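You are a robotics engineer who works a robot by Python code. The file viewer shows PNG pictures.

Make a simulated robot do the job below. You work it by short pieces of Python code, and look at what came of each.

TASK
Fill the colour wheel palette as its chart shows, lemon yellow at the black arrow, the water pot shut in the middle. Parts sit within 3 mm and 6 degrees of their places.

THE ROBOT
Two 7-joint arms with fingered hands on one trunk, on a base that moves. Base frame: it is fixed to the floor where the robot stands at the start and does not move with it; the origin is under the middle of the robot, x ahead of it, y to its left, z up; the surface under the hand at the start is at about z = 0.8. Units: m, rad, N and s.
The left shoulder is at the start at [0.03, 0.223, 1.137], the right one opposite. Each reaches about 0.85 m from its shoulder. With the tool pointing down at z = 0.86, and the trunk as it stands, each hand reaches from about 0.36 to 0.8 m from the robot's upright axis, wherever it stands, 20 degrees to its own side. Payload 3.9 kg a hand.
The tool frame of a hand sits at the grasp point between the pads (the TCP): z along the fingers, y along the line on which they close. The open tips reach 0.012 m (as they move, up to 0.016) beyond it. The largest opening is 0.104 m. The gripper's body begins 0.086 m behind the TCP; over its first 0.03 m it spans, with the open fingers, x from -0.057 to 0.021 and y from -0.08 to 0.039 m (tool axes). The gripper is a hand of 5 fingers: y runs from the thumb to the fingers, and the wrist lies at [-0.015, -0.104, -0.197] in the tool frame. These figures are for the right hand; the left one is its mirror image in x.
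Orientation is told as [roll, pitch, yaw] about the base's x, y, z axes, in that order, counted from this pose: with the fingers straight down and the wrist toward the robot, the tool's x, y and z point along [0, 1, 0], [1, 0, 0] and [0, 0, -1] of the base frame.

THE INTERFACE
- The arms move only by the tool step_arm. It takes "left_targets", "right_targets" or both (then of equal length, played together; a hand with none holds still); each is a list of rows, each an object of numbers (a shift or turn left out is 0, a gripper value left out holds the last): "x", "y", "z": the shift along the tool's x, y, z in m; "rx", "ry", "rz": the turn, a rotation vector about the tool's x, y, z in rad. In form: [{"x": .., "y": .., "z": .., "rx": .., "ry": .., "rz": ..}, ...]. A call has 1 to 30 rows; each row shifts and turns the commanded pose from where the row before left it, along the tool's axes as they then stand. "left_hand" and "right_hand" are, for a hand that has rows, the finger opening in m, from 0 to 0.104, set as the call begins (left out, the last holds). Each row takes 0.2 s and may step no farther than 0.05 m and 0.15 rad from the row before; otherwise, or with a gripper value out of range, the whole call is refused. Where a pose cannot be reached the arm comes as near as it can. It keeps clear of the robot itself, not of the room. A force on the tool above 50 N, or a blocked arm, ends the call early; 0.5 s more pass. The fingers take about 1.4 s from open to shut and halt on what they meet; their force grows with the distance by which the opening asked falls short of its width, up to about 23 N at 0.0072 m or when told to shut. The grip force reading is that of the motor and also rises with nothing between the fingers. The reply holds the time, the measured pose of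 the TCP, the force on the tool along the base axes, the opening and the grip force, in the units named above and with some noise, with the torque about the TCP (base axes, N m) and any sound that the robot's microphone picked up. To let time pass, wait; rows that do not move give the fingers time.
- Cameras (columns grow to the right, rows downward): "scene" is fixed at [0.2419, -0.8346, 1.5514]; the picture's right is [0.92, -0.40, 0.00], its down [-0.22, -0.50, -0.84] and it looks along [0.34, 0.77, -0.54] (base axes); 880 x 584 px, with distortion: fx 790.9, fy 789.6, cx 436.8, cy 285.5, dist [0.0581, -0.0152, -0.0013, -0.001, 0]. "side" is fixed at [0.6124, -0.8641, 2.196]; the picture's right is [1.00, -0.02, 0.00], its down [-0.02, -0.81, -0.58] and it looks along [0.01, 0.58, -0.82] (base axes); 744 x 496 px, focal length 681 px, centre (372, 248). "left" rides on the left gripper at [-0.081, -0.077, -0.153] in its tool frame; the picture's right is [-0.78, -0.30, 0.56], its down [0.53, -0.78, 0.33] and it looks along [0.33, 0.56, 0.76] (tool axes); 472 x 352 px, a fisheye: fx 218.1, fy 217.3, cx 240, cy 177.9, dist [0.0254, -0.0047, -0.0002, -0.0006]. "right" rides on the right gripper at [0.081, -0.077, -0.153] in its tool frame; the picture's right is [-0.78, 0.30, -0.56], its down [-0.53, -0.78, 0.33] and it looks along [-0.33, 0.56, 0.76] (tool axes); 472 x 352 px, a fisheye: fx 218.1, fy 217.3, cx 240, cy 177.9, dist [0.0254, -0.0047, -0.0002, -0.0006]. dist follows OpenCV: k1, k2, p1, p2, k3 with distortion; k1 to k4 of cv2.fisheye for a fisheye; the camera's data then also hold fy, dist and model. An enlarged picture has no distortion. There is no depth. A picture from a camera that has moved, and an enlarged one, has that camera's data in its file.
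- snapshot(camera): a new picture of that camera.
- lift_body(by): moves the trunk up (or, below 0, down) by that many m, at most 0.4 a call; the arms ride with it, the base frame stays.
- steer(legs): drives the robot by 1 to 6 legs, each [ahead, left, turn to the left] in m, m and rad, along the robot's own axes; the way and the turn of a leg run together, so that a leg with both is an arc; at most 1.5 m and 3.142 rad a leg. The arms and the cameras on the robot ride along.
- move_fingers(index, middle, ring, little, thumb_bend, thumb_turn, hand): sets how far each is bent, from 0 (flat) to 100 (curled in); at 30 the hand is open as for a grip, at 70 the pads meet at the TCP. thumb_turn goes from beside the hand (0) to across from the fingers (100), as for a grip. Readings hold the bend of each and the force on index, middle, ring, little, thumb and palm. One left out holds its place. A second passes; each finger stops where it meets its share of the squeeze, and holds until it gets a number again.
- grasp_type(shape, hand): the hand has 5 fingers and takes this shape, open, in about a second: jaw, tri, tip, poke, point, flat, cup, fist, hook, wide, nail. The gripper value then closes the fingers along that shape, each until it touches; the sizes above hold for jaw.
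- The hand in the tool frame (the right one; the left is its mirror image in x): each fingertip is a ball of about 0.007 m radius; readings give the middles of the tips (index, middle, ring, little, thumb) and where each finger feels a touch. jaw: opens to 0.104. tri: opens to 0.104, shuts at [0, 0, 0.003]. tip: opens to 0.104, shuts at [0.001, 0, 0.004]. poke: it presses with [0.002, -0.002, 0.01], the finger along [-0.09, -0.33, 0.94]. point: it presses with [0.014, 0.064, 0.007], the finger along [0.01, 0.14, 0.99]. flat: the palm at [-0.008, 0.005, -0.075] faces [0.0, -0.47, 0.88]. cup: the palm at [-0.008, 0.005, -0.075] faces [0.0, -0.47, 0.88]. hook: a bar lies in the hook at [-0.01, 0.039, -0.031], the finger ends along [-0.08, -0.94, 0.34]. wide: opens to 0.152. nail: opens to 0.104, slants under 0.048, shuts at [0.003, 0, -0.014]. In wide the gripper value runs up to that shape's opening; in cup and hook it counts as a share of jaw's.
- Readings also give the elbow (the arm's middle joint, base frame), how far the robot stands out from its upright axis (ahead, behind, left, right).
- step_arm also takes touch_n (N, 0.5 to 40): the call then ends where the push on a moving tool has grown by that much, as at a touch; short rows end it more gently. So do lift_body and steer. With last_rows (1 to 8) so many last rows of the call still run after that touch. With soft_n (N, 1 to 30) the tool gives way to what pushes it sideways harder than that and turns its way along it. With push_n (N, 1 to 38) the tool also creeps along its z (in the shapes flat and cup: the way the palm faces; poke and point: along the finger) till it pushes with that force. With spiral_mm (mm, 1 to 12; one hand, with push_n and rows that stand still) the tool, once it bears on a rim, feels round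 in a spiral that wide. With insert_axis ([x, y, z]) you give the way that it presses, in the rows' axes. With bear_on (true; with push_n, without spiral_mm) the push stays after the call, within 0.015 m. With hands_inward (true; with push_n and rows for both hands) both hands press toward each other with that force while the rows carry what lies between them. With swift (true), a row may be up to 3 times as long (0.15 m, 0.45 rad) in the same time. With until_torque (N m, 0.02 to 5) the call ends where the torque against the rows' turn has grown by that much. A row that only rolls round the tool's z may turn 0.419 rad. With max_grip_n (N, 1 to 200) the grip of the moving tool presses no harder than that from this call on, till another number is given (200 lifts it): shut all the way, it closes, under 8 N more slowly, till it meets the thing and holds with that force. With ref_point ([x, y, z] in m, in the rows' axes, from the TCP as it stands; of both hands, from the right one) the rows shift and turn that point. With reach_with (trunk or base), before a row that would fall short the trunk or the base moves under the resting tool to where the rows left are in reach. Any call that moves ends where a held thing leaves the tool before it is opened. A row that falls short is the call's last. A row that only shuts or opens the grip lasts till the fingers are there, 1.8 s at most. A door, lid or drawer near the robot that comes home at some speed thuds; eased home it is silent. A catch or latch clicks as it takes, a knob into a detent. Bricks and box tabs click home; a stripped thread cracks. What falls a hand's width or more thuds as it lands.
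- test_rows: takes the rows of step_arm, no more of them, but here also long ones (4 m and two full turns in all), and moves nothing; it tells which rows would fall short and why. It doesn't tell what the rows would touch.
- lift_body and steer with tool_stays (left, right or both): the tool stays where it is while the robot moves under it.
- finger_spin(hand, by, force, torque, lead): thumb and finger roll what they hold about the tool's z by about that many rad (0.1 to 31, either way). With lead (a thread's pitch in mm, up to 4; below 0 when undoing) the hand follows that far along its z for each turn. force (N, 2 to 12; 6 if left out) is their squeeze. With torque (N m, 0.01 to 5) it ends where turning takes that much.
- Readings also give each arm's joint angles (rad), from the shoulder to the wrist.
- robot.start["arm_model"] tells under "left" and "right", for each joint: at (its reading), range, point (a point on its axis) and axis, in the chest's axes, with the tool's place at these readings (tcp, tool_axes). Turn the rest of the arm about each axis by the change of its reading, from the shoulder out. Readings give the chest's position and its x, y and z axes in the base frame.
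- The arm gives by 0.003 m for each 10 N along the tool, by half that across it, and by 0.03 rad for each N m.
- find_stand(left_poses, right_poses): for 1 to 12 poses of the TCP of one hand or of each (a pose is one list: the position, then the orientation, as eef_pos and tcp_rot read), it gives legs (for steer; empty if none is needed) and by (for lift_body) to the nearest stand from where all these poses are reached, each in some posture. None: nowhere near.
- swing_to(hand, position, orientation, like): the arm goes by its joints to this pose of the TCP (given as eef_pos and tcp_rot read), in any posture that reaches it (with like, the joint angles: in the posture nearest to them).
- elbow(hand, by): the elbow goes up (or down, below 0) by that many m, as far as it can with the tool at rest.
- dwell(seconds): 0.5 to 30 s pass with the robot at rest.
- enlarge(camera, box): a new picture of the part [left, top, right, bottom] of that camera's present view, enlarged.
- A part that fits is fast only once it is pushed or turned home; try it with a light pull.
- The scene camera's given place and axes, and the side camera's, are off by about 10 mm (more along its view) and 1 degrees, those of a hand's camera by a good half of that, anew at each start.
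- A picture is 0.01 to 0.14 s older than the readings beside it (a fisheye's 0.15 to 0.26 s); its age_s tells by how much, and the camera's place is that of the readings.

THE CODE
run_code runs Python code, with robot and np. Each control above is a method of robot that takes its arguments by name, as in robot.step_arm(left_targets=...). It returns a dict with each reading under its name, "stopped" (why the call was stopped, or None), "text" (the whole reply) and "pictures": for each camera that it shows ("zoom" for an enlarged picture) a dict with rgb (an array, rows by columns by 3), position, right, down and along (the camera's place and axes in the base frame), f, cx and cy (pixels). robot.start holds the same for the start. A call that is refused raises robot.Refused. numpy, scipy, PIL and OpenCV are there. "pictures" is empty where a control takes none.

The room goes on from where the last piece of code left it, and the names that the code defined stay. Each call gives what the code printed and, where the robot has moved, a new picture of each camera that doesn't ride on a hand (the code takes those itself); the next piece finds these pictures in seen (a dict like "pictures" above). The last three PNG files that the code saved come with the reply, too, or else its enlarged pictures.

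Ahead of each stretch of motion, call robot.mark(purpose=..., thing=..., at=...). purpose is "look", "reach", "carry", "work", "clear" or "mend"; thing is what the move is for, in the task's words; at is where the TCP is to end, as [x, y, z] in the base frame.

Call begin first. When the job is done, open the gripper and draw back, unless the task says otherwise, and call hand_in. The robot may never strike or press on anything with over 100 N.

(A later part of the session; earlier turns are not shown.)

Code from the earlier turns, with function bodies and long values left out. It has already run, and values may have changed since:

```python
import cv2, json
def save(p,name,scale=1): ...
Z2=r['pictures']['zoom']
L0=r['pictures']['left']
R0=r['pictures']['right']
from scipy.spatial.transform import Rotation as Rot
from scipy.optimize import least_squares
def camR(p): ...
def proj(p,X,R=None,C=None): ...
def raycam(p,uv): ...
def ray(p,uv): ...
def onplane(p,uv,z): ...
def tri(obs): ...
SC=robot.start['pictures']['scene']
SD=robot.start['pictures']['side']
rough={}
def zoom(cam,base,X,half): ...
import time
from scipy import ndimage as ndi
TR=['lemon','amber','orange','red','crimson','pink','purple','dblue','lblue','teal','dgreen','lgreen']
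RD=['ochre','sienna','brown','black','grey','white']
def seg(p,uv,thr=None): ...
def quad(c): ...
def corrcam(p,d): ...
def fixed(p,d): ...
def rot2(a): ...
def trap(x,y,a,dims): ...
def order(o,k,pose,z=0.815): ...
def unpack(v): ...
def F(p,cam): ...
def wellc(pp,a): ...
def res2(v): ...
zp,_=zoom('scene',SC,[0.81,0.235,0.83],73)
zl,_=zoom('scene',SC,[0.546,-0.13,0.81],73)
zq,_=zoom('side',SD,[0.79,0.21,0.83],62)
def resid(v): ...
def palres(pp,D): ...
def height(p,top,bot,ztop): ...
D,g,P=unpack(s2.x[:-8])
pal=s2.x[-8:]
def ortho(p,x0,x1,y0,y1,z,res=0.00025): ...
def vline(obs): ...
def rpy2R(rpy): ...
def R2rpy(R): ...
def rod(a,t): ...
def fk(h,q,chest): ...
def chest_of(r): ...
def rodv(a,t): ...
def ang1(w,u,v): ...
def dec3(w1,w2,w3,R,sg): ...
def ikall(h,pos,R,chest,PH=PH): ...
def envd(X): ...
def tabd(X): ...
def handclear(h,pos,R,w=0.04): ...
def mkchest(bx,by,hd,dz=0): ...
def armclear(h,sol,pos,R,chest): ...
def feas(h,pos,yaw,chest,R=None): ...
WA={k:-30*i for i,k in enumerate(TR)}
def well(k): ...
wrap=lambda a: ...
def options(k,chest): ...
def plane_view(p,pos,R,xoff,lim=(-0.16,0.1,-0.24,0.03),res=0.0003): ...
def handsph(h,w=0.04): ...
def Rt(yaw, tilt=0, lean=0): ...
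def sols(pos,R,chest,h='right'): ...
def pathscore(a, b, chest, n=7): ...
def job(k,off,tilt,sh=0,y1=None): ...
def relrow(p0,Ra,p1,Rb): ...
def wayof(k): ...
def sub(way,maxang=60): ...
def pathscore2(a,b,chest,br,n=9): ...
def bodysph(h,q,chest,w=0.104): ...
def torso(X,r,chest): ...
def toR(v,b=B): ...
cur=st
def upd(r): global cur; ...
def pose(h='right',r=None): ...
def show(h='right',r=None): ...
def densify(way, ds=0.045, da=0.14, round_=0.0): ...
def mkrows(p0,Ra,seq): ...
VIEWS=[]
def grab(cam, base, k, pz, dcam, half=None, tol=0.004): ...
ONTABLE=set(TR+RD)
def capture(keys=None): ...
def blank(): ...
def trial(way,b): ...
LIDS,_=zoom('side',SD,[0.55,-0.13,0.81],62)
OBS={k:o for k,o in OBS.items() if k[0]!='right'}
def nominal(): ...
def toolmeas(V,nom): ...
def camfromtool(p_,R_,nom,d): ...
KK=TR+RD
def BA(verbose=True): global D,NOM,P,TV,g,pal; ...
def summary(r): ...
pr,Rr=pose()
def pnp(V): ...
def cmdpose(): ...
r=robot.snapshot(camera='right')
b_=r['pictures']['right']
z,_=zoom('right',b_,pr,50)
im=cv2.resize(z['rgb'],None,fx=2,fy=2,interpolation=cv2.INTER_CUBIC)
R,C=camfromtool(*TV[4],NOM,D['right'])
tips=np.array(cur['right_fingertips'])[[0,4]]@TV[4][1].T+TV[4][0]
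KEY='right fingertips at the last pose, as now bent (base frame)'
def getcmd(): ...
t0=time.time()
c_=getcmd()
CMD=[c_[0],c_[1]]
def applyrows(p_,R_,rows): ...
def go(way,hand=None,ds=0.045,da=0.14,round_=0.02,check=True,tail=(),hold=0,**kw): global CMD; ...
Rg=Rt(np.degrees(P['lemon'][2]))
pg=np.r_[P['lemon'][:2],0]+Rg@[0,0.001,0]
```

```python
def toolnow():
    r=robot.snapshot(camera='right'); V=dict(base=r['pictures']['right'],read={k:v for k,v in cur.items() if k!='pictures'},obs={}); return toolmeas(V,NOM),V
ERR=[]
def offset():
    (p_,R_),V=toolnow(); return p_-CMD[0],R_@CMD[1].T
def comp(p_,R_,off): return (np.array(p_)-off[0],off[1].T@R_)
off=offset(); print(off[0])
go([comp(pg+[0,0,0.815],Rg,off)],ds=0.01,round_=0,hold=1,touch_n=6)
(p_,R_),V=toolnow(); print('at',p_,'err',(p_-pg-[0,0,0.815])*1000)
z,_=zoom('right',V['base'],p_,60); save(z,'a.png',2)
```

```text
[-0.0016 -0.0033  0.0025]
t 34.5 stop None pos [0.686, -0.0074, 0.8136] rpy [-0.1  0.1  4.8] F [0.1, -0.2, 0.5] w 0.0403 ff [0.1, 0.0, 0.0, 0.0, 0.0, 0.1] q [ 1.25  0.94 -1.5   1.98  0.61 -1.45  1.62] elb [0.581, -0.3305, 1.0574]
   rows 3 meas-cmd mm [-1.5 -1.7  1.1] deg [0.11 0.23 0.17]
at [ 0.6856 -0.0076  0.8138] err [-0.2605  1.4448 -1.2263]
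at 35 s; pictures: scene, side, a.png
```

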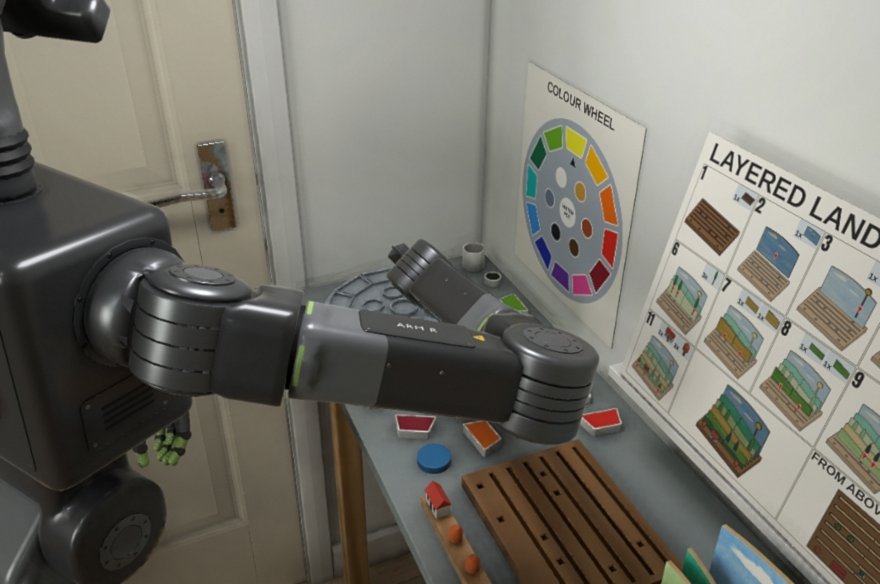

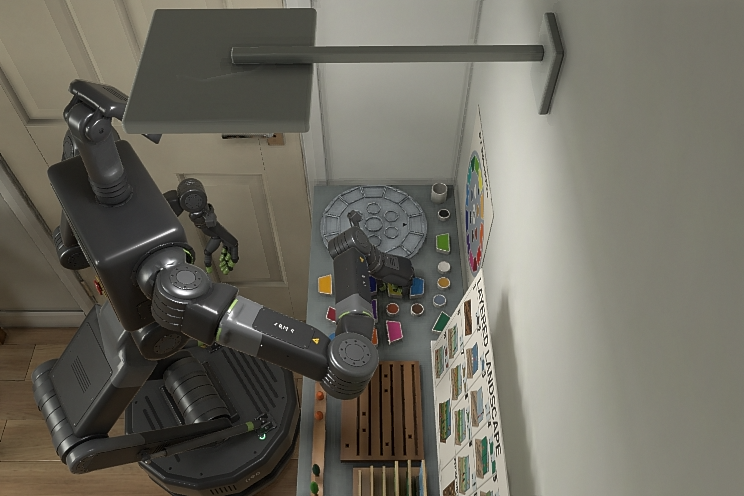

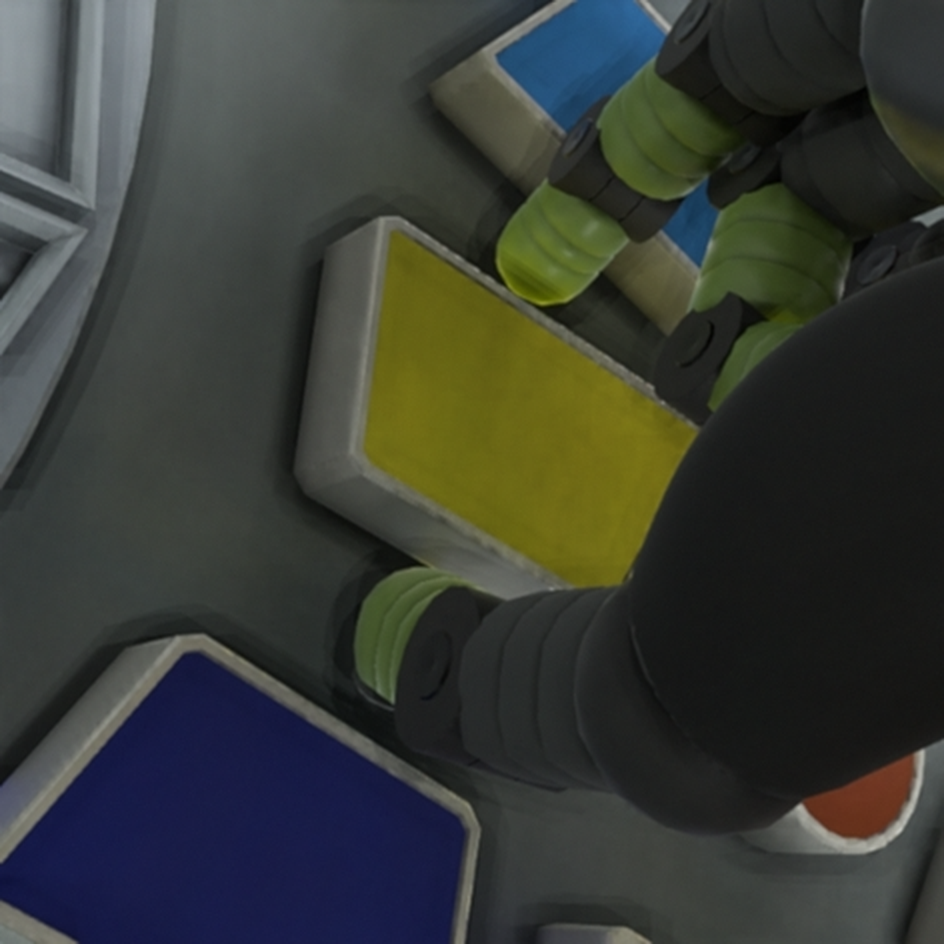

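```python
ZPRE=z
go([],hand=0.0,hold=1,max_grip_n=10,check=False)
print(cur['right_fingertips'],cur['right_gripper_force'],[k for k in cur if 'touch' in k])
(p_,R_),V=toolnow(); print(p_)
z,_=zoom('right',V['base'],p_,60); save(z,'a.png',2); ZG=(z,p_,R_)
print(cur['text'])
```

```text
t 35.9 stop None pos [0.6865, -0.0066, 0.8131] rpy [-0.1  0.1  4.8] F [-0.8, -0.1, 1.0] w 0.0282 ff [9.4, 0.1, 0.0, 0.0, 9.4, 0.0] q [ 1.25  0.94 -1.5   1.98  0.61 -1.45  1.62] elb [0.581, -0.3305, 1.0574]
   rows 1 meas-cmd mm [-1.  -0.9  0.6] deg [0.11 0.23 0.17]
[[0.0014, 0.0201, 0.0041], [-0.0096, -0.0042, -0.0518], [-0.0251, -0.0069, -0.0603], [-0.0353, -0.008, -0.0657], [0.0003, -0.0217, 0.0031]] 10.0 ['right_touch']
[ 0.686  -0.0072  0.8132]
time_s: 35.9
left_eef_pos: [0.2211, 0.1451, 0.6727]
left_tcp_rot: [-0.459, 0.533, 0.336]
left_ft_force: [-0.6, 0.0, 0.0]
left_mean force: [0.02, 0.07, -0.16]
left_torque: [-0.01, -0.03, 0.01]
left_grip_width: 0.0288
left_gripper_force: 0.2
left_shape: jaw
left_bend: [59.0, 58.0, 59.0, 58.0, 59.0, 100.0]
left_finger forces: [0.0, 0.1, 0.1, 0.0, 0.0, 0.0]
left_fingertips: [[-0.0067, 0.0208, 0.0043], [0.0102, 0.0219, 0.0038], [0.0273, 0.0226, 0.0002], [0.0428, 0.0256, -0.0117], [0.0002, -0.0226, 0.0031]]
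left_joint angles: [-0.412, 0.124, -0.096, 2.243, 0.44, -1.609, 0.223]
left_elbow: [-0.0923, 0.1167, 0.8378]
right_eef_pos: [0.6865, -0.0066, 0.8131]
right_tcp_rot: [-0.002, 0.001, 0.084]
right_ft_force: [-0.8, -0.1, 1.0]
right_mean force: [-0.27, -0.03, -0.11]
right_torque: [0.01, 0.0, 0.0]
right_grip_width: 0.0282
right_gripper_force: 10.0
right_shape: tip
right_bend: [60.0, 96.0, 98.0, 99.0, 59.0, 100.0]
right_finger forces: [9.4, 0.1, 0.0, 0.0, 9.4, 0.0]
right_fingertips: [[0.0014, 0.0201, 0.0041], [-0.0096, -0.0042, -0.0518], [-0.0251, -0.0069, -0.0603], [-0.0353, -0.008, -0.0657], [0.0003, -0.0217, 0.0031]]
right_touch: [[0.0012, 0.0164, 0.0042], -, -, -, [-0.0002, -0.0161, 0.003]]
right_joint angles: [1.248, 0.939, -1.499, 1.983, 0.611, -1.45, 1.623]
right_elbow: [0.581, -0.3305, 1.0574]
right joints allow a turn about the tool's z of: [1.571, -4.014]
trunk travel left (down, up): [-0.254, 0.137]
robot x, y, heading: [0.1343, -0.046, 0.569]
stands out: [0.532, 0.393, 0.315, 0.544]
chest position: [0.1259, -0.0543, 1.1381]
chest axes: [[0.8419, 0.5352, -0.0691], [-0.5364, 0.844, 0.0008], [0.0587, 0.0363, 0.9976]]
stops so far: 1
at 36 s; pictures: scene, side, a.png
```

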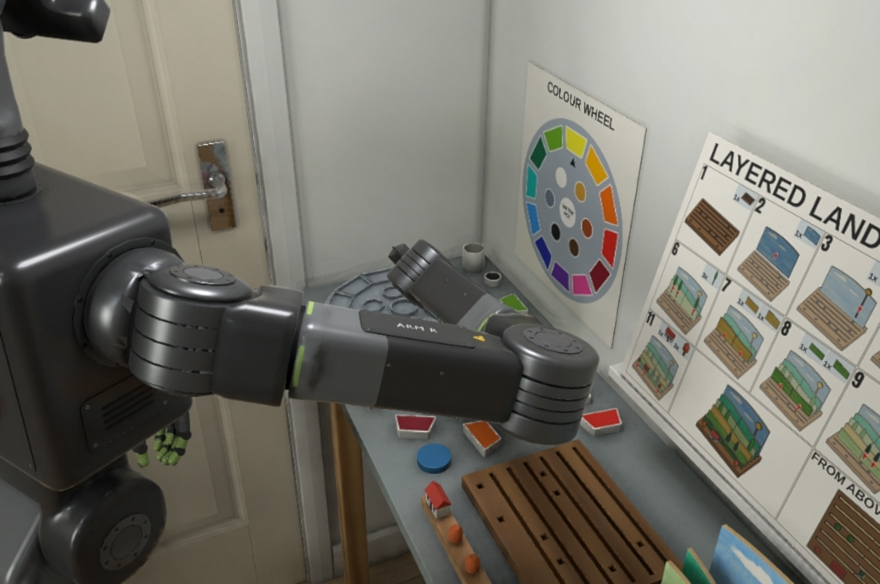

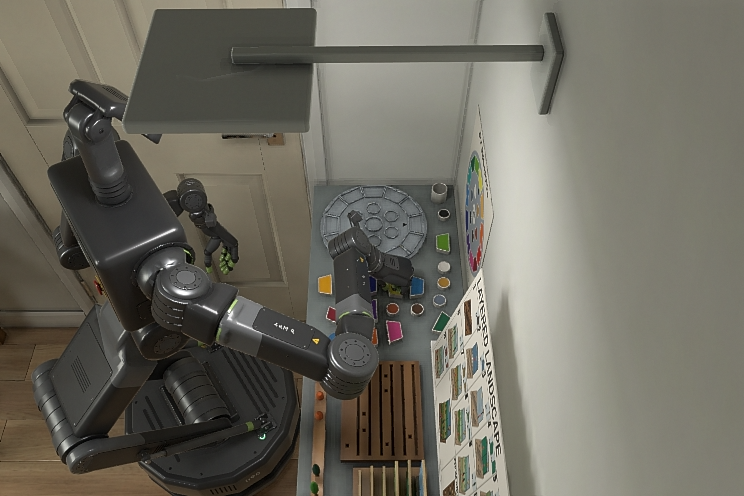

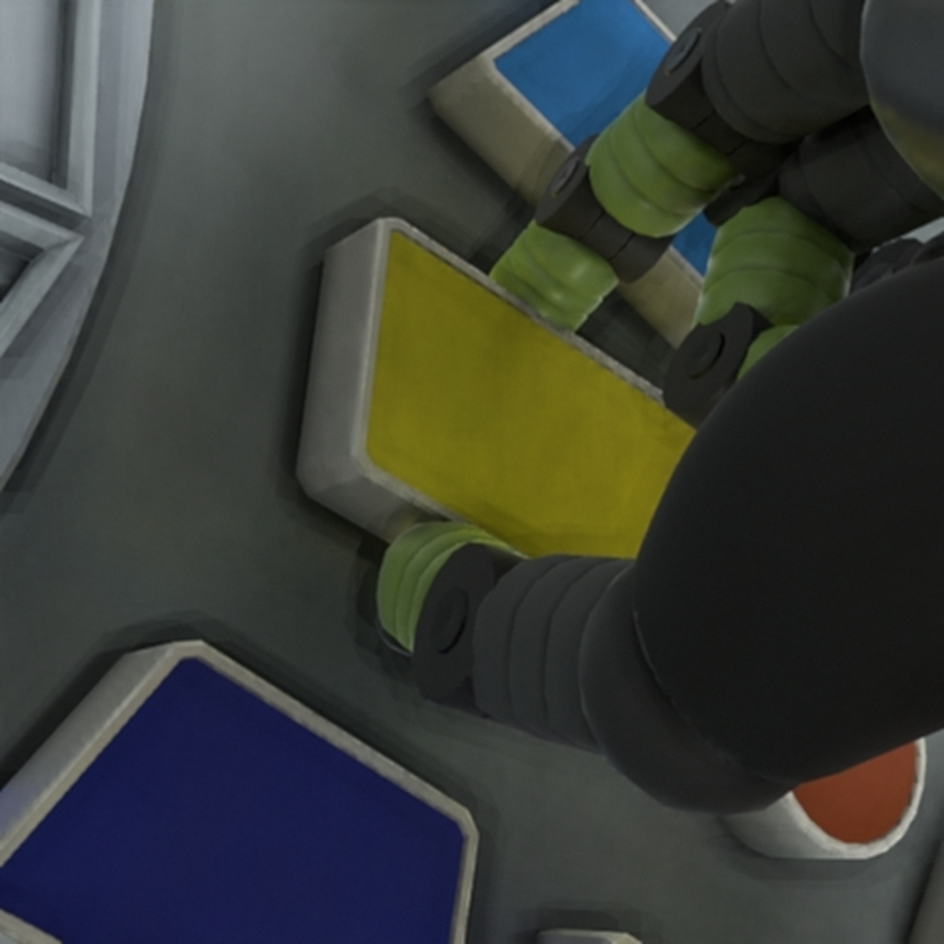

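```python
def paintpts(p,uv):
    im=cv2.GaussianBlur(p['rgb'].astype(np.uint8),(0,0),0.8); lab=cv2.cvtColor(im.astype(np.float32)/255,cv2.COLOR_RGB2LAB)
    u,v=int(round(uv[0])),int(round(uv[1])); c=np.median(lab[v-4:v+5,u-4:u+5].reshape(-1,3),0)
    ch_=np.linalg.norm(c[1:]-[0,2]); 
    if ch_>14: d=np.linalg.norm((lab-c)*[0.25,1,1],axis=2); t=0.45*ch_
    else: d=np.linalg.norm((lab-c)*[0.8,1,1],axis=2); t=max(5,0.35*np.linalg.norm((c-[50,0,3])*[0.8,1,1]))
    lb,n=ndi.label(ndi.binary_opening(d<t,iterations=2)); m=ndi.binary_fill_holes(lb==lb[v,u])
    cs_,_=cv2.findContours(m.astype(np.uint8),cv2.RETR_EXTERNAL,cv2.CHAIN_APPROX_NONE); cc=max(cs_,key=len)[:,0,:].astype(float)
    tg=np.roll(cc,-4,0)-np.roll(cc,4,0); nn=np.c_[-tg[:,1],tg[:,0]]; nn/=np.linalg.norm(nn,axis=1,keepdims=True)+1e-9
    if ((cc-cc.mean(0))*nn).sum()<0: nn=-nn
    H,W=m.shape; ok=np.zeros(len(cc),bool)
    for s_ in(3,4,5,6):
        o=np.clip(np.round(cc+nn*s_).astype(int),0,[W-1,H-1]); L=lab[o[:,1],o[:,0]]; ok|=(L[:,0]>32)&(np.linalg.norm(L[:,1:],axis=1)<13)
    ok&=(cc[:,0]>2)&(cc[:,1]>2)&(cc[:,0]<W-3)&(cc[:,1]<H-3)
    return (cc+0.5+0.5*nn)[ok]
def sdtrap(Q,x,y,a):
    M=trap(x,y,a,g[:3]); d=[]
    for i in range(4):
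        t=M[(i+1)%4]-M[i]; t/=np.linalg.norm(t); d.append((Q-M[i])@np.array([t[1],-t[0]]))
    return np.max(d,0),np.argmax(d,0)
def fitpan(z,R,C,k,pz,seedoff=(0,0)):
    # pose (x,y,a) of pan k whose paint lies in the level plane z=pz[3], from a partly hidden outline
    cc=paintpts(z,proj(z,[pz[0]+seedoff[0],pz[1]+seedoff[1],pz[3]],R,C)[0]); d=raycam(z,cc)@R; Q=(C+d*((pz[3]-C[2])/d[:,2])[:,None])[:,:2]
    if k in TR: f=lambda v:sdtrap(Q,*v[:3])[0]/0.0002
    else: f=lambda v:np.r_[(np.linalg.norm(Q-v[:2],axis=1)-RR)/0.0002,v[2]-pz[2]]
    v=np.array(pz[:3],float)
    for fs in(8,3,1): v=least_squares(f,v,loss='cauchy',f_scale=fs,x_scale=[1e-3,1e-3,0.03]).x
    r=f(v)[:len(Q)]; inl=np.abs(r)<2.5
    info=(np.bincount(sdtrap(Q,*v)[1][inl],minlength=4).tolist() if k in TR else int(inl.sum()),len(Q),round(float(np.sqrt(np.mean(r[inl]**2))*0.2),2))
    return v,info,cc[inl]
RR=np.mean([np.linalg.norm(onplane(F(o['p'],c),o['c'],g[3])[:,:2]-P[k][:2],axis=1).mean() for (c,k),o in OBS.items() if k in RD and k!='white']); print('RR',RR)
def drawpoly(im,z,X,R,C,col,sc=2,closed=True): cv2.polylines(im,[np.round((proj(z,X,R,C)*sc-0.5)*8).astype(np.int32)],closed,col,1,cv2.LINE_AA,3)
def circ(x,y,zz,r,n=48,a0=0): a=a0+np.arange(n)*2*np.pi/n; return np.c_[x+r*np.cos(a),y+r*np.sin(a),np.full(n,zz)]
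def drawpal(im,z,R,C,sc=2):
    for k in TR:
        X=wellc(pal,WA[k])[[0,1,3,2]]
        if ((X-C)@R[2]).min()>0.03: drawpoly(im,z,X,R,C,(0,255,255),sc)
    for k in RD:
        w=well(k); X=circ(w[0],w[1],pal[3],0.0193,8,w[2])
        if ((X-C)@R[2]).min()>0.03: drawpoly(im,z,X,R,C,(0,255,255),sc)
    drawpoly(im,z,circ(pal[0],pal[1],pal[3]+0.001,0.0240,12,pal[2]),R,C,(0,255,255),sc)
def lookpan(k,pz,name='a.png',half=62,pal_=True):
    (p_,R_),V=toolnow(); R,C=camfromtool(p_,R_,NOM,D['right']); pz=pz(p_,R_) if callable(pz) else pz
    fb=dict(V['base']); fb['position']=C; fb['right'],fb['down'],fb['along']=R
    z,_=zoom('right',fb,[pz[0],pz[1],pz[3]-0.004],half); so=(R_[:2,0]*0.006)
    v,info,cc=fitpan(z,R,C,k,pz,so); im=cv2.resize(z['rgb'],None,fx=2,fy=2,interpolation=cv2.INTER_CUBIC); im=np.clip((im/255.)**0.75*255,0,255).astype(np.uint8)
    drawpoly(im,z,np.c_[trap(*v,g[:3]),np.full(4,pz[3])] if k in TR else circ(v[0],v[1],pz[3],RR),R,C,(255,0,255))
    if pal_: drawpal(im,z,R,C)
    save(im,name); return v,info,p_,R_
v,info,p_,R_=lookpan('lemon',np.r_[P['lemon'],g[3]],'a.png',pal_=False); print(v,P['lemon'],info)
def inhand(v,zz,p_,R_): return dict(t=R_.T@(np.r_[v[:2],zz]-p_),R=R_.T@Rot.from_euler('z',v[2]).as_matrix())
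def panworld(H,p_,R_):
    X=p_+R_@H['t']; Rw=R_@H['R']; return np.array([X[0],X[1],np.arctan2(Rw[1,0],Rw[0,0]),X[2]])
def toolfor(H,x,y,a,zz):
    R_=Rot.from_euler('z',a).as_matrix()@H['R'].T; return np.array([x,y,zz])-R_@H['t'],R_
H=inhand(v,g[3],p_,R_); print(H['t'])
FLOOR=0.0115
robot.mark(purpose='carry',thing='lemon yellow pan',at=toolfor(H,*well('lemon'),g[3]+FLOOR)[0].round(4).tolist())
pw,Rw=toolfor(H,*well('lemon'),g[3]+FLOOR); ONTABLE.discard('lemon')
go([(CMD[0]+[0,0,0.045],CMD[1]),(pw+[0,0,0.035],Rw),(pw+[0,0,0.02],Rw)],ds=0.03,round_=0.025,tail=[(pw+[0,0,0.015],Rw),(pw+[0,0,0.013],Rw)],hold=1)
v,info,p_,R_=lookpan('lemon',lambda p_,R_:panworld(H,p_,R_),'b.png',half=75); print(v,panworld(H,p_,R_),info,well('lemon'))
```

```text
RR 0.012816220015092103
[ 0.6855 -0.0085  0.0878] [ 0.6849 -0.0091  0.0821] ([111, 106, 30, 0], 254, 0.17)
[-0.0013 -0.0007 -0.0019]
t 38.5 stop None pos [0.7469, 0.1753, 0.8357] rpy [-0.3  0.5 -1.2] F [-0.6, 0.6, -0.4] w 0.0282 ff [9.3, 0.0, 0.1, 0.0, 9.3, 0.0] q [ 1.39  0.34 -1.47  1.23  0.71 -1.46  1.52] elb [0.5878, -0.1337, 1.061]
   rows 12 meas-cmd mm [-2.  -1.2 -2. ] deg [-0.16  0.43  0.39]
[ 0.7462  0.1734 -0.0175] [ 0.7463  0.1736 -0.0172  0.8376] ([86, 83, 29, 0], 201, 0.13) [ 0.7482  0.1752 -0.0226]
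at 39 s; pictures: scene, side, a.png, b.png
```

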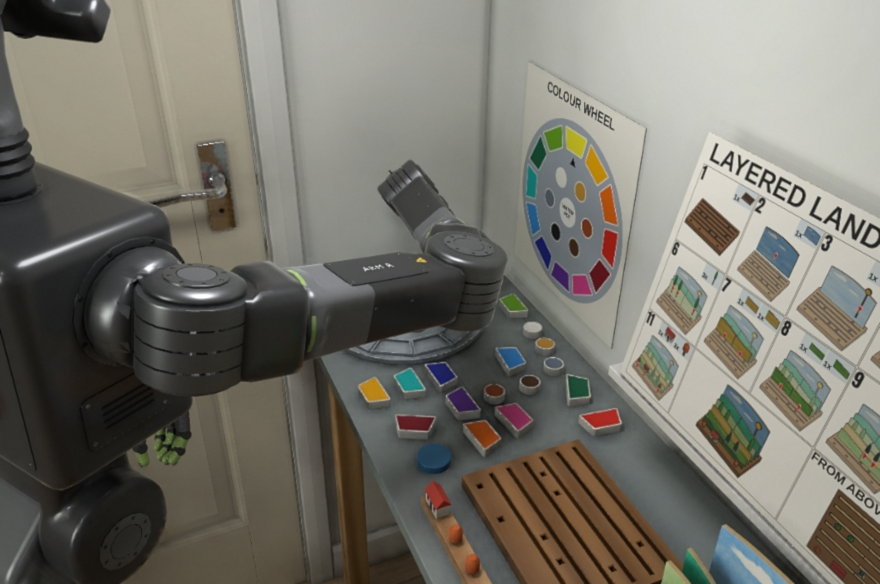

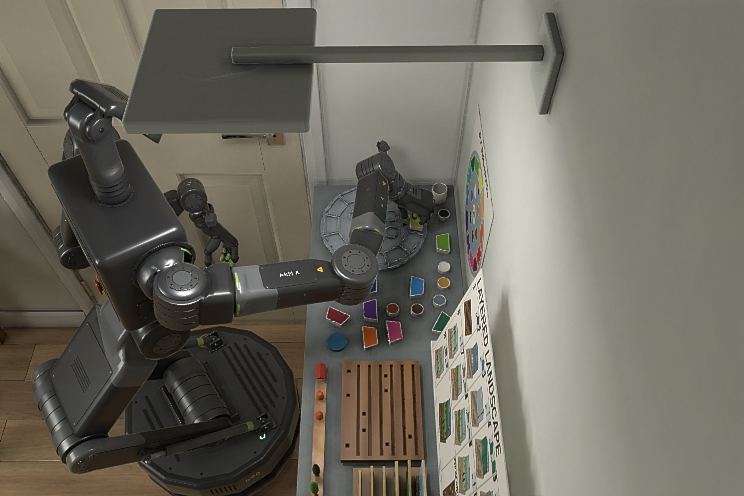

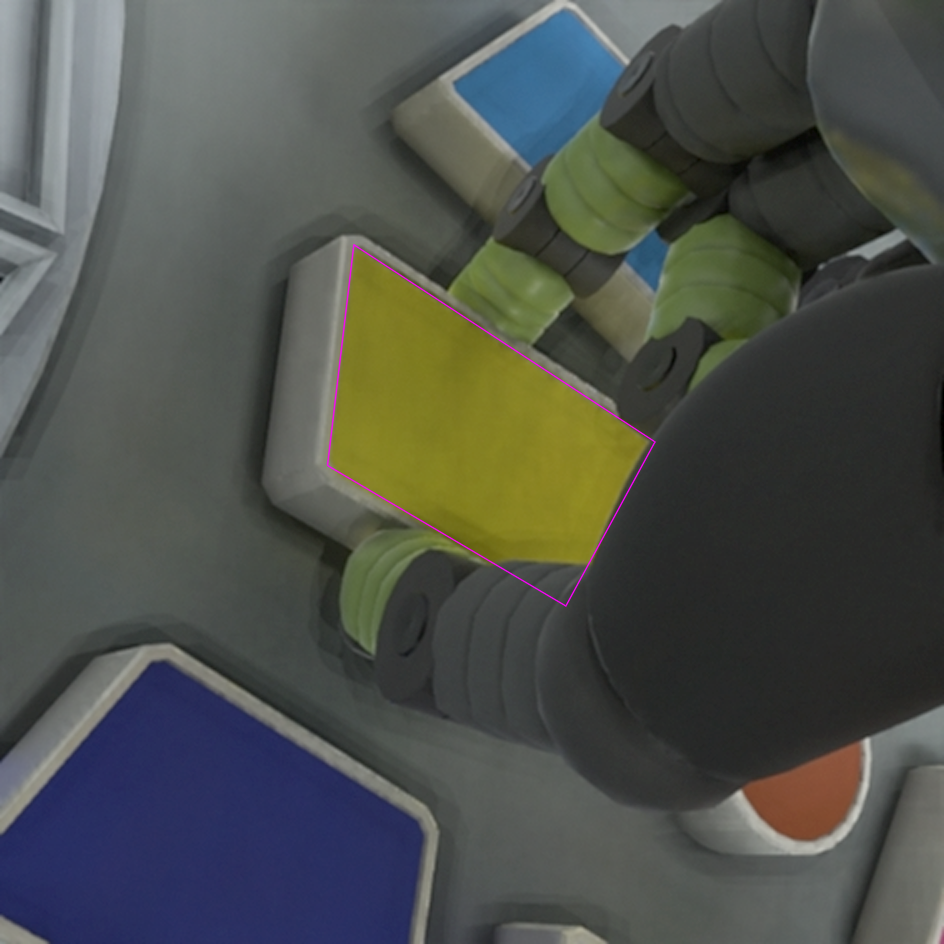

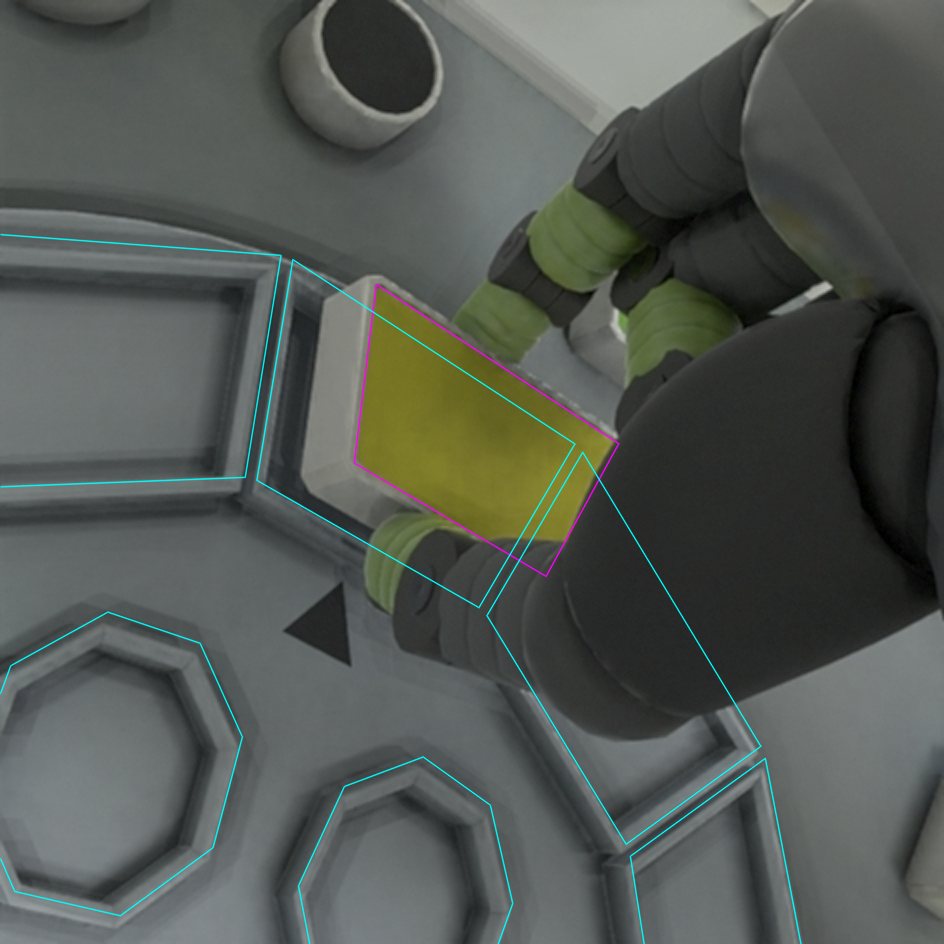

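```python
H=inhand(v,panworld(H,p_,R_)[3],p_,R_); pw,Rw=toolfor(H,*well('lemon'),g[3]+FLOOR); print(pw)
off=(p_-CMD[0],R_@CMD[1].T); o2=(off[0]*0.5,Rot.from_rotvec(Rot.from_matrix(off[1]).as_rotvec()*0.7).as_matrix())
pc,Rc=comp(pw,Rw,o2); z0=CMD[0][2]; zt=0.8262-o2[0][2]
go([],tail=[(np.r_[pc[:2],zz],Rc) for zz in np.linspace(z0,zt,6)[1:]],hold=1,touch_n=3)
v,info,p_,R_=lookpan('lemon',lambda p_,R_:panworld(H,p_,R_),'b.png',half=60); print(p_,v,panworld(H,p_,R_),info,well('lemon'),cur.get('right_touch'),cur.get('right_mean force'))
```

```text
[0.7491 0.1766 0.8247]
t 39.9 stop None pos [0.7485, 0.1781, 0.8275] rpy [-0.3  0.5 -1.8] F [0.0, -1.1, 1.2] w 0.0282 ff [9.5, 0.0, 0.0, 0.0, 9.7, 0.1] q [ 1.38  0.33 -1.48  1.2   0.7  -1.45  1.53] elb [0.5877, -0.1289, 1.0536]
   rows 6 meas-cmd mm [-1.5  0.6  0.3] deg [-0.12  0.23  0.02]
[0.7491 0.1769 0.8269] [ 0.7481  0.175  -0.0377] [ 0.7482  0.1755 -0.0267  0.8287] ([124, 110, 47, 0], 289, 0.15) [ 0.7482  0.1752 -0.0226] [[0.0003, 0.016, 0.0043], None, None, None, [-0.0002, -0.0161, 0.0035]] None
at 40 s; pictures: scene, side, b.png
```

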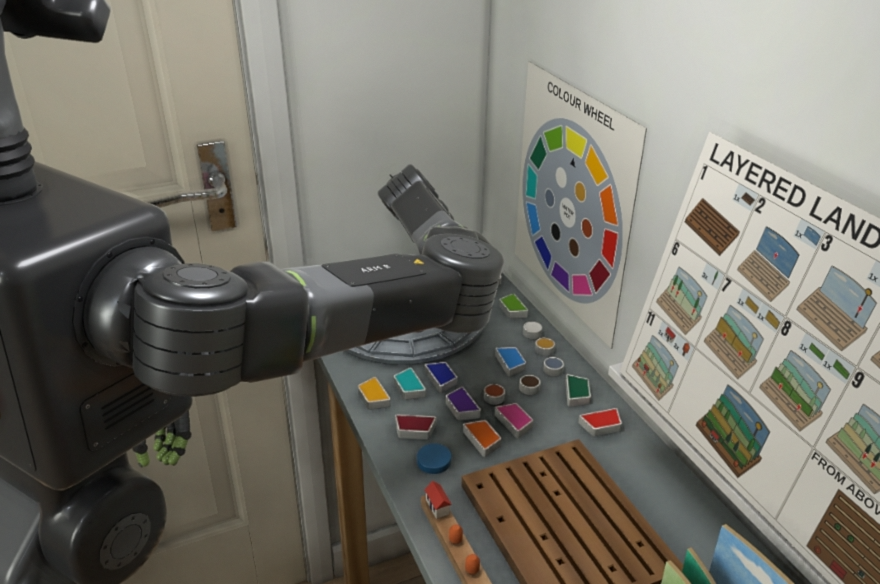

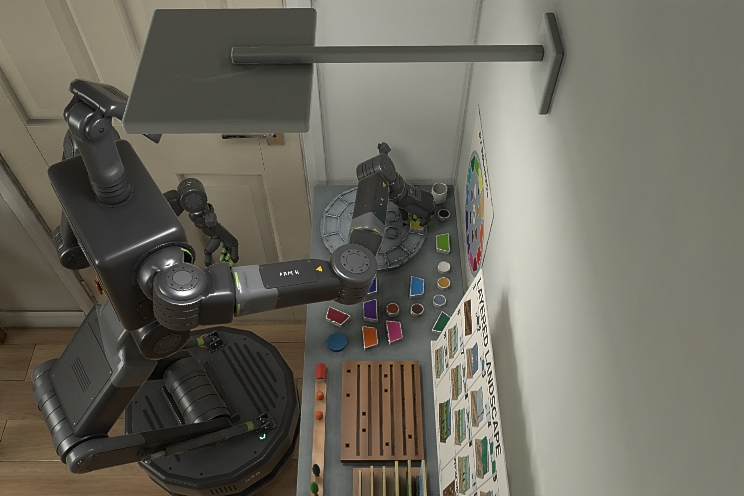

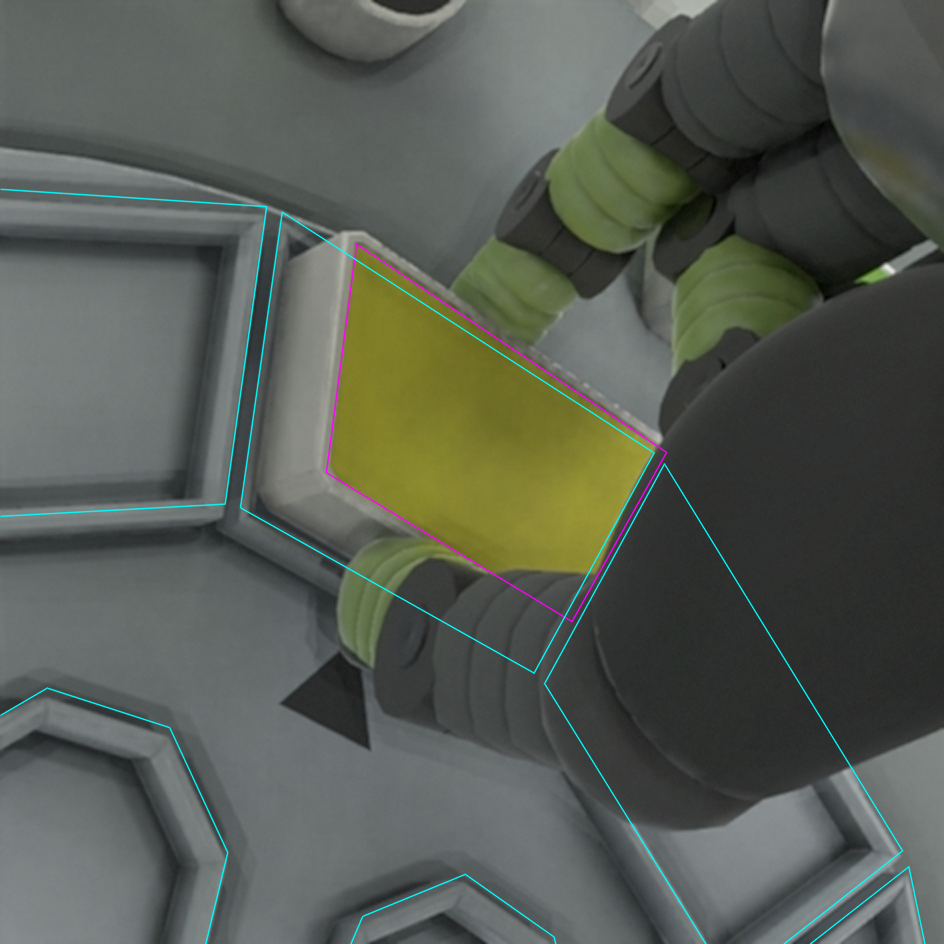

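```python
robot.mark(purpose='clear',thing='lemon yellow pan',at=(CMD[0]+[0,0,0.035]).round(4).tolist())
go([],hand=0.04,hold=1,check=False)
v,info,p_,R_=lookpan('lemon',np.r_[well('lemon'),g[3]+FLOOR],'a.png',half=60); print(v,well('lemon'),info,cur['right_fingertips'])
zs_,_=zoom('side',SD,p_+[0.03,0,0.04],62); save(zs_,'b.png',1.6)
(p_,R_),V=toolnow(); R,C=camfromtool(p_,R_,NOM,D['right']); fb=dict(V['base']); fb['position']=C; fb['right'],fb['down'],fb['along']=R
zw,_=zoom('right',fb,[0.86,0.2,0.85],45); save(zw,'c.png',2); ZW=dict(zw); ZW['position']=C; ZW['right'],ZW['down'],ZW['along']=R
print('chart corner',tri([(F(zp,'scene'),np.array([910,388])/1.5),(F(L0,'left'),np.array([481,212])/2)]))
```

```text
t 41.5 stop None pos [0.7485, 0.1785, 0.8271] rpy [-0.3  0.5 -1.8] F [0.2, 0.2, -0.7] w 0.0393 ff [0.1, 0.1, 0.0, 0.0, 0.0, 0.0] q [ 1.38  0.33 -1.48  1.2   0.7  -1.44  1.53] elb [0.586, -0.1268, 1.0561]
   rows 1 meas-cmd mm [-1.5  1.  -0.1] deg [-0.12  0.23  0.02]
[ 0.748   0.175  -0.0241] [ 0.7482  0.1752 -0.0226] ([134, 111, 105, 10], 360, 0.16) [[0.0001, 0.0272, 0.0037], [-0.0094, -0.0033, -0.0478], [-0.0254, -0.0067, -0.0573], [-0.0371, -0.008, -0.0633], [-0.0006, -0.0287, 0.0037]]
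chart corner [0.864  0.2051 0.852 ]
at 41 s; pictures: scene, side, a.png, b.png, c.png
```

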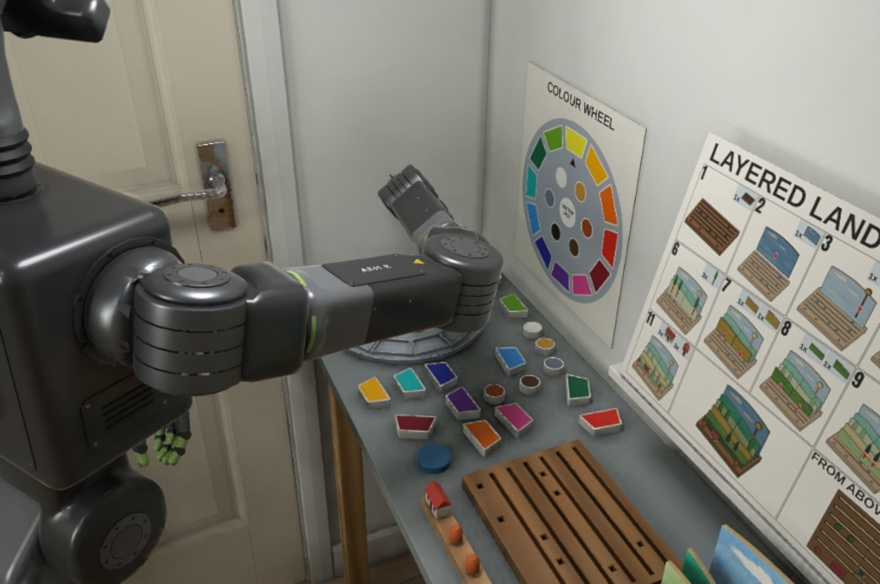

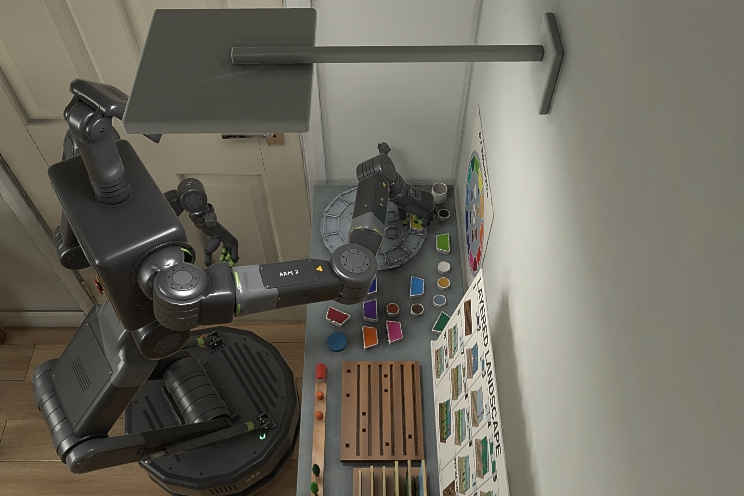

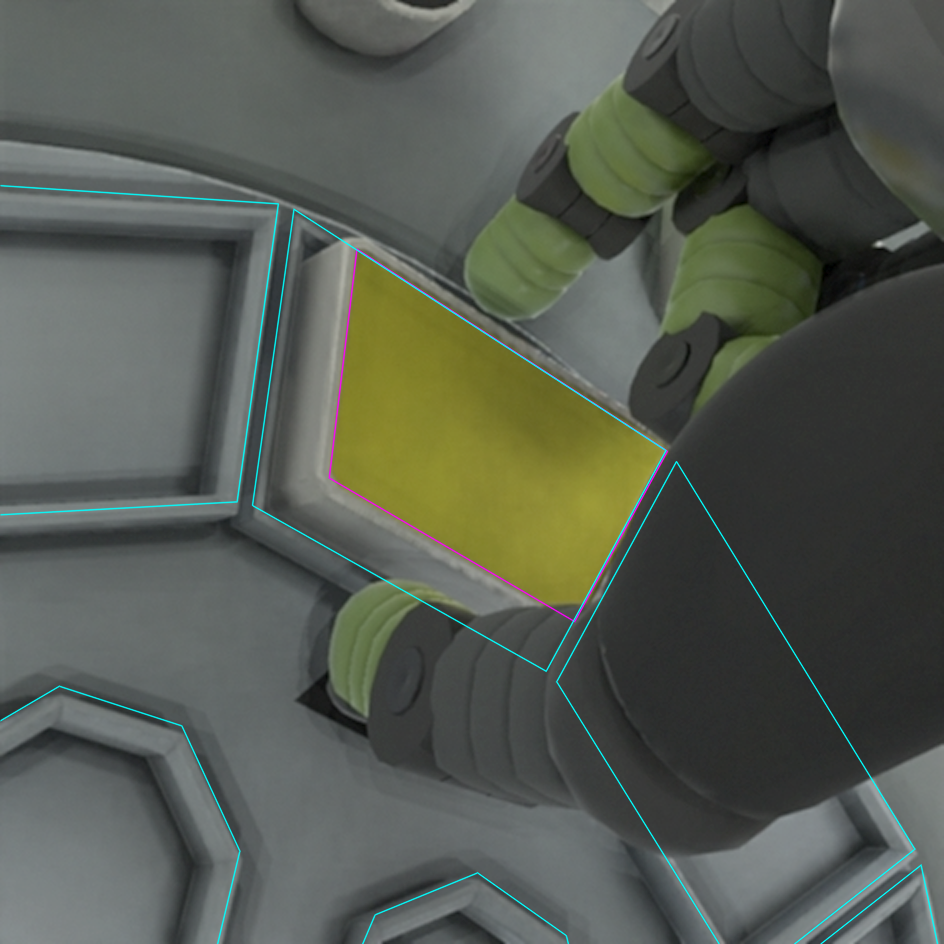

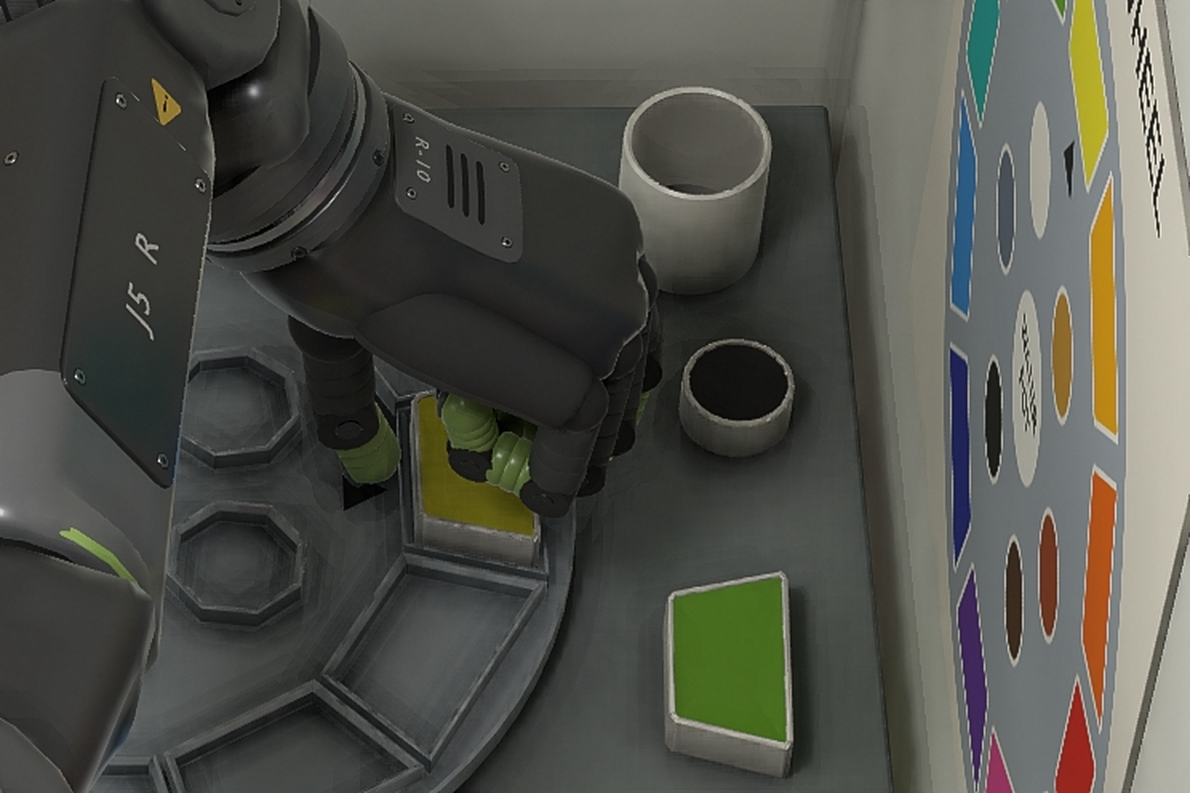

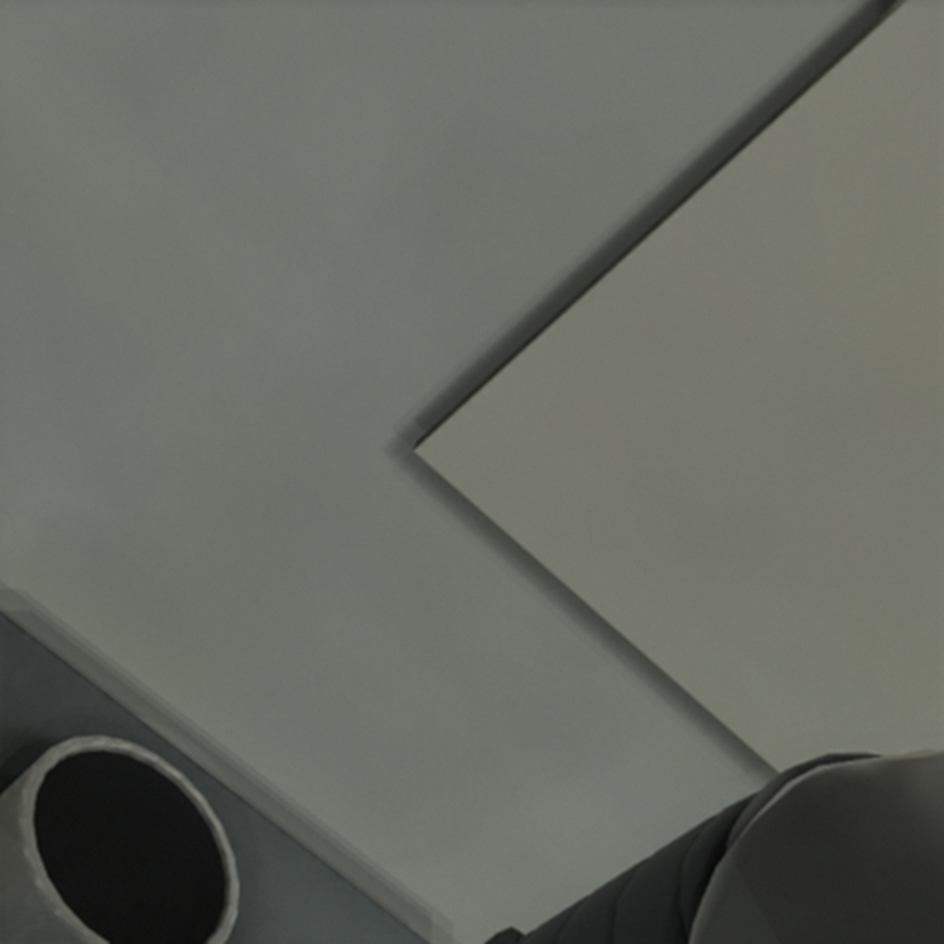

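```python
cc_=tri([(F(zp,'scene'),np.array([910,388])/1.5),(ZW,np.array([415,450])/2),(F(L0,'left'),np.array([481,212])/2)]); print('chart corner',cc_)
print('chart corner2',tri([(F(SC,'scene'),(611,349)),(F(L0,'left'),np.array([696,63])/2),(F(R0,'right'),np.array([435,166])/2)]))
fz=F(zs_,'side')
for nm,uv,h_ in(('PIP',(662,335),0.033),('MCP',(655,275),0.07),('mid knuckle',(645,320),0.078),('little',(606,400),0.07)):
    X=onplane(fz,np.array(uv)/1.6,p_[2]+h_)[0]; print(nm,R_.T@(X-p_))
print('corner',vline([(F(zp,'scene'),np.array([612,150])/1.5),(F(zq,'side'),np.array([768,30])/1.5)]))
print('table corner',onplane(fz,np.array([[826,107],[892,790]])/1.6,g[3]-0.0135))
fS,fD,fR=F(SC,'scene'),F(SD,'side'),F(R0,'right')
print('poster TL',tri([(fS,(710,133)),(fR,np.array((817,56))/2),(fD,(481,268))]),'BL',tri([(fS,(622,372)),(fR,np.array((572,256))/2),(fD,(433,347))]),'ledge',tri([(fS,(609,367)),(fR,np.array((548,252))/2),(F(Z2,'side'),(551,383))]))
q=F(zp,'scene'); POT=tri([(q,np.array([541,331])/1.5),(F(zq,'side'),np.array([627,149])/1.5)]); print('pot',POT)
LID=tri([(F(zl,'scene'),np.array([669,549])/1.5),(F(LIDS,'side'),np.array([559,400])/1.5)]); print('lid',LID)
for k in KK: print(k,P[k][:2],np.degrees(P[k][2]).round(1),end=' | ')
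blank()
```

```text
chart corner [0.8643 0.2057 0.8509]
chart corner2 [ 0.859  -0.0923  0.8515]
PIP [ 0.0133  0.0476 -0.0335]
MCP [ 0.0034  0.0423 -0.0704]
mid knuckle [-0.0177  0.0381 -0.0782]
little [-0.0371  0.028  -0.07  ]
corner [0.8645 0.3339]
table corner [[0.8577 0.3145 0.8016]
 [0.8527 0.0827 0.8016]]
poster TL [ 0.8089 -0.249   1.2497] BL [ 0.7484 -0.2472  0.9565] ledge [ 0.7458 -0.2264  0.9461]
pot [0.8147 0.2683 0.8424]
lid [ 0.5472 -0.1495  0.8103]
lemon [ 0.6849 -0.0091] 4.7 | amber [0.5183 0.0001] 1.6 | orange [ 0.6233 -0.1423] -176.4 | red [ 0.7857 -0.1844] 81.0 | crimson [ 0.5463 -0.0873] 61.3 | pink [ 0.6796 -0.1291] -174.5 | purple [ 0.6249 -0.0723] 0.8 | dblue [ 0.6264 -0.0023] -179.6 | lblue [ 0.7392 -0.0114] 172.9 | teal [ 0.5735 -0.0007] -0.6 | dgreen [ 0.7927 -0.1135] 151.0 | lgreen [0.8123 0.1164] -3.8 | ochre [ 0.8038 -0.0025] 0.0 | sienna [ 0.6777 -0.071 ] 0.0 | brown [ 0.7351 -0.0737] 0.0 | black [0.8227 0.2071] 0.0 | grey [ 0.7896 -0.051 ] 0.0 | white [0.8085 0.0435] 0.0 |
at 41 s; pictures: z.png
```

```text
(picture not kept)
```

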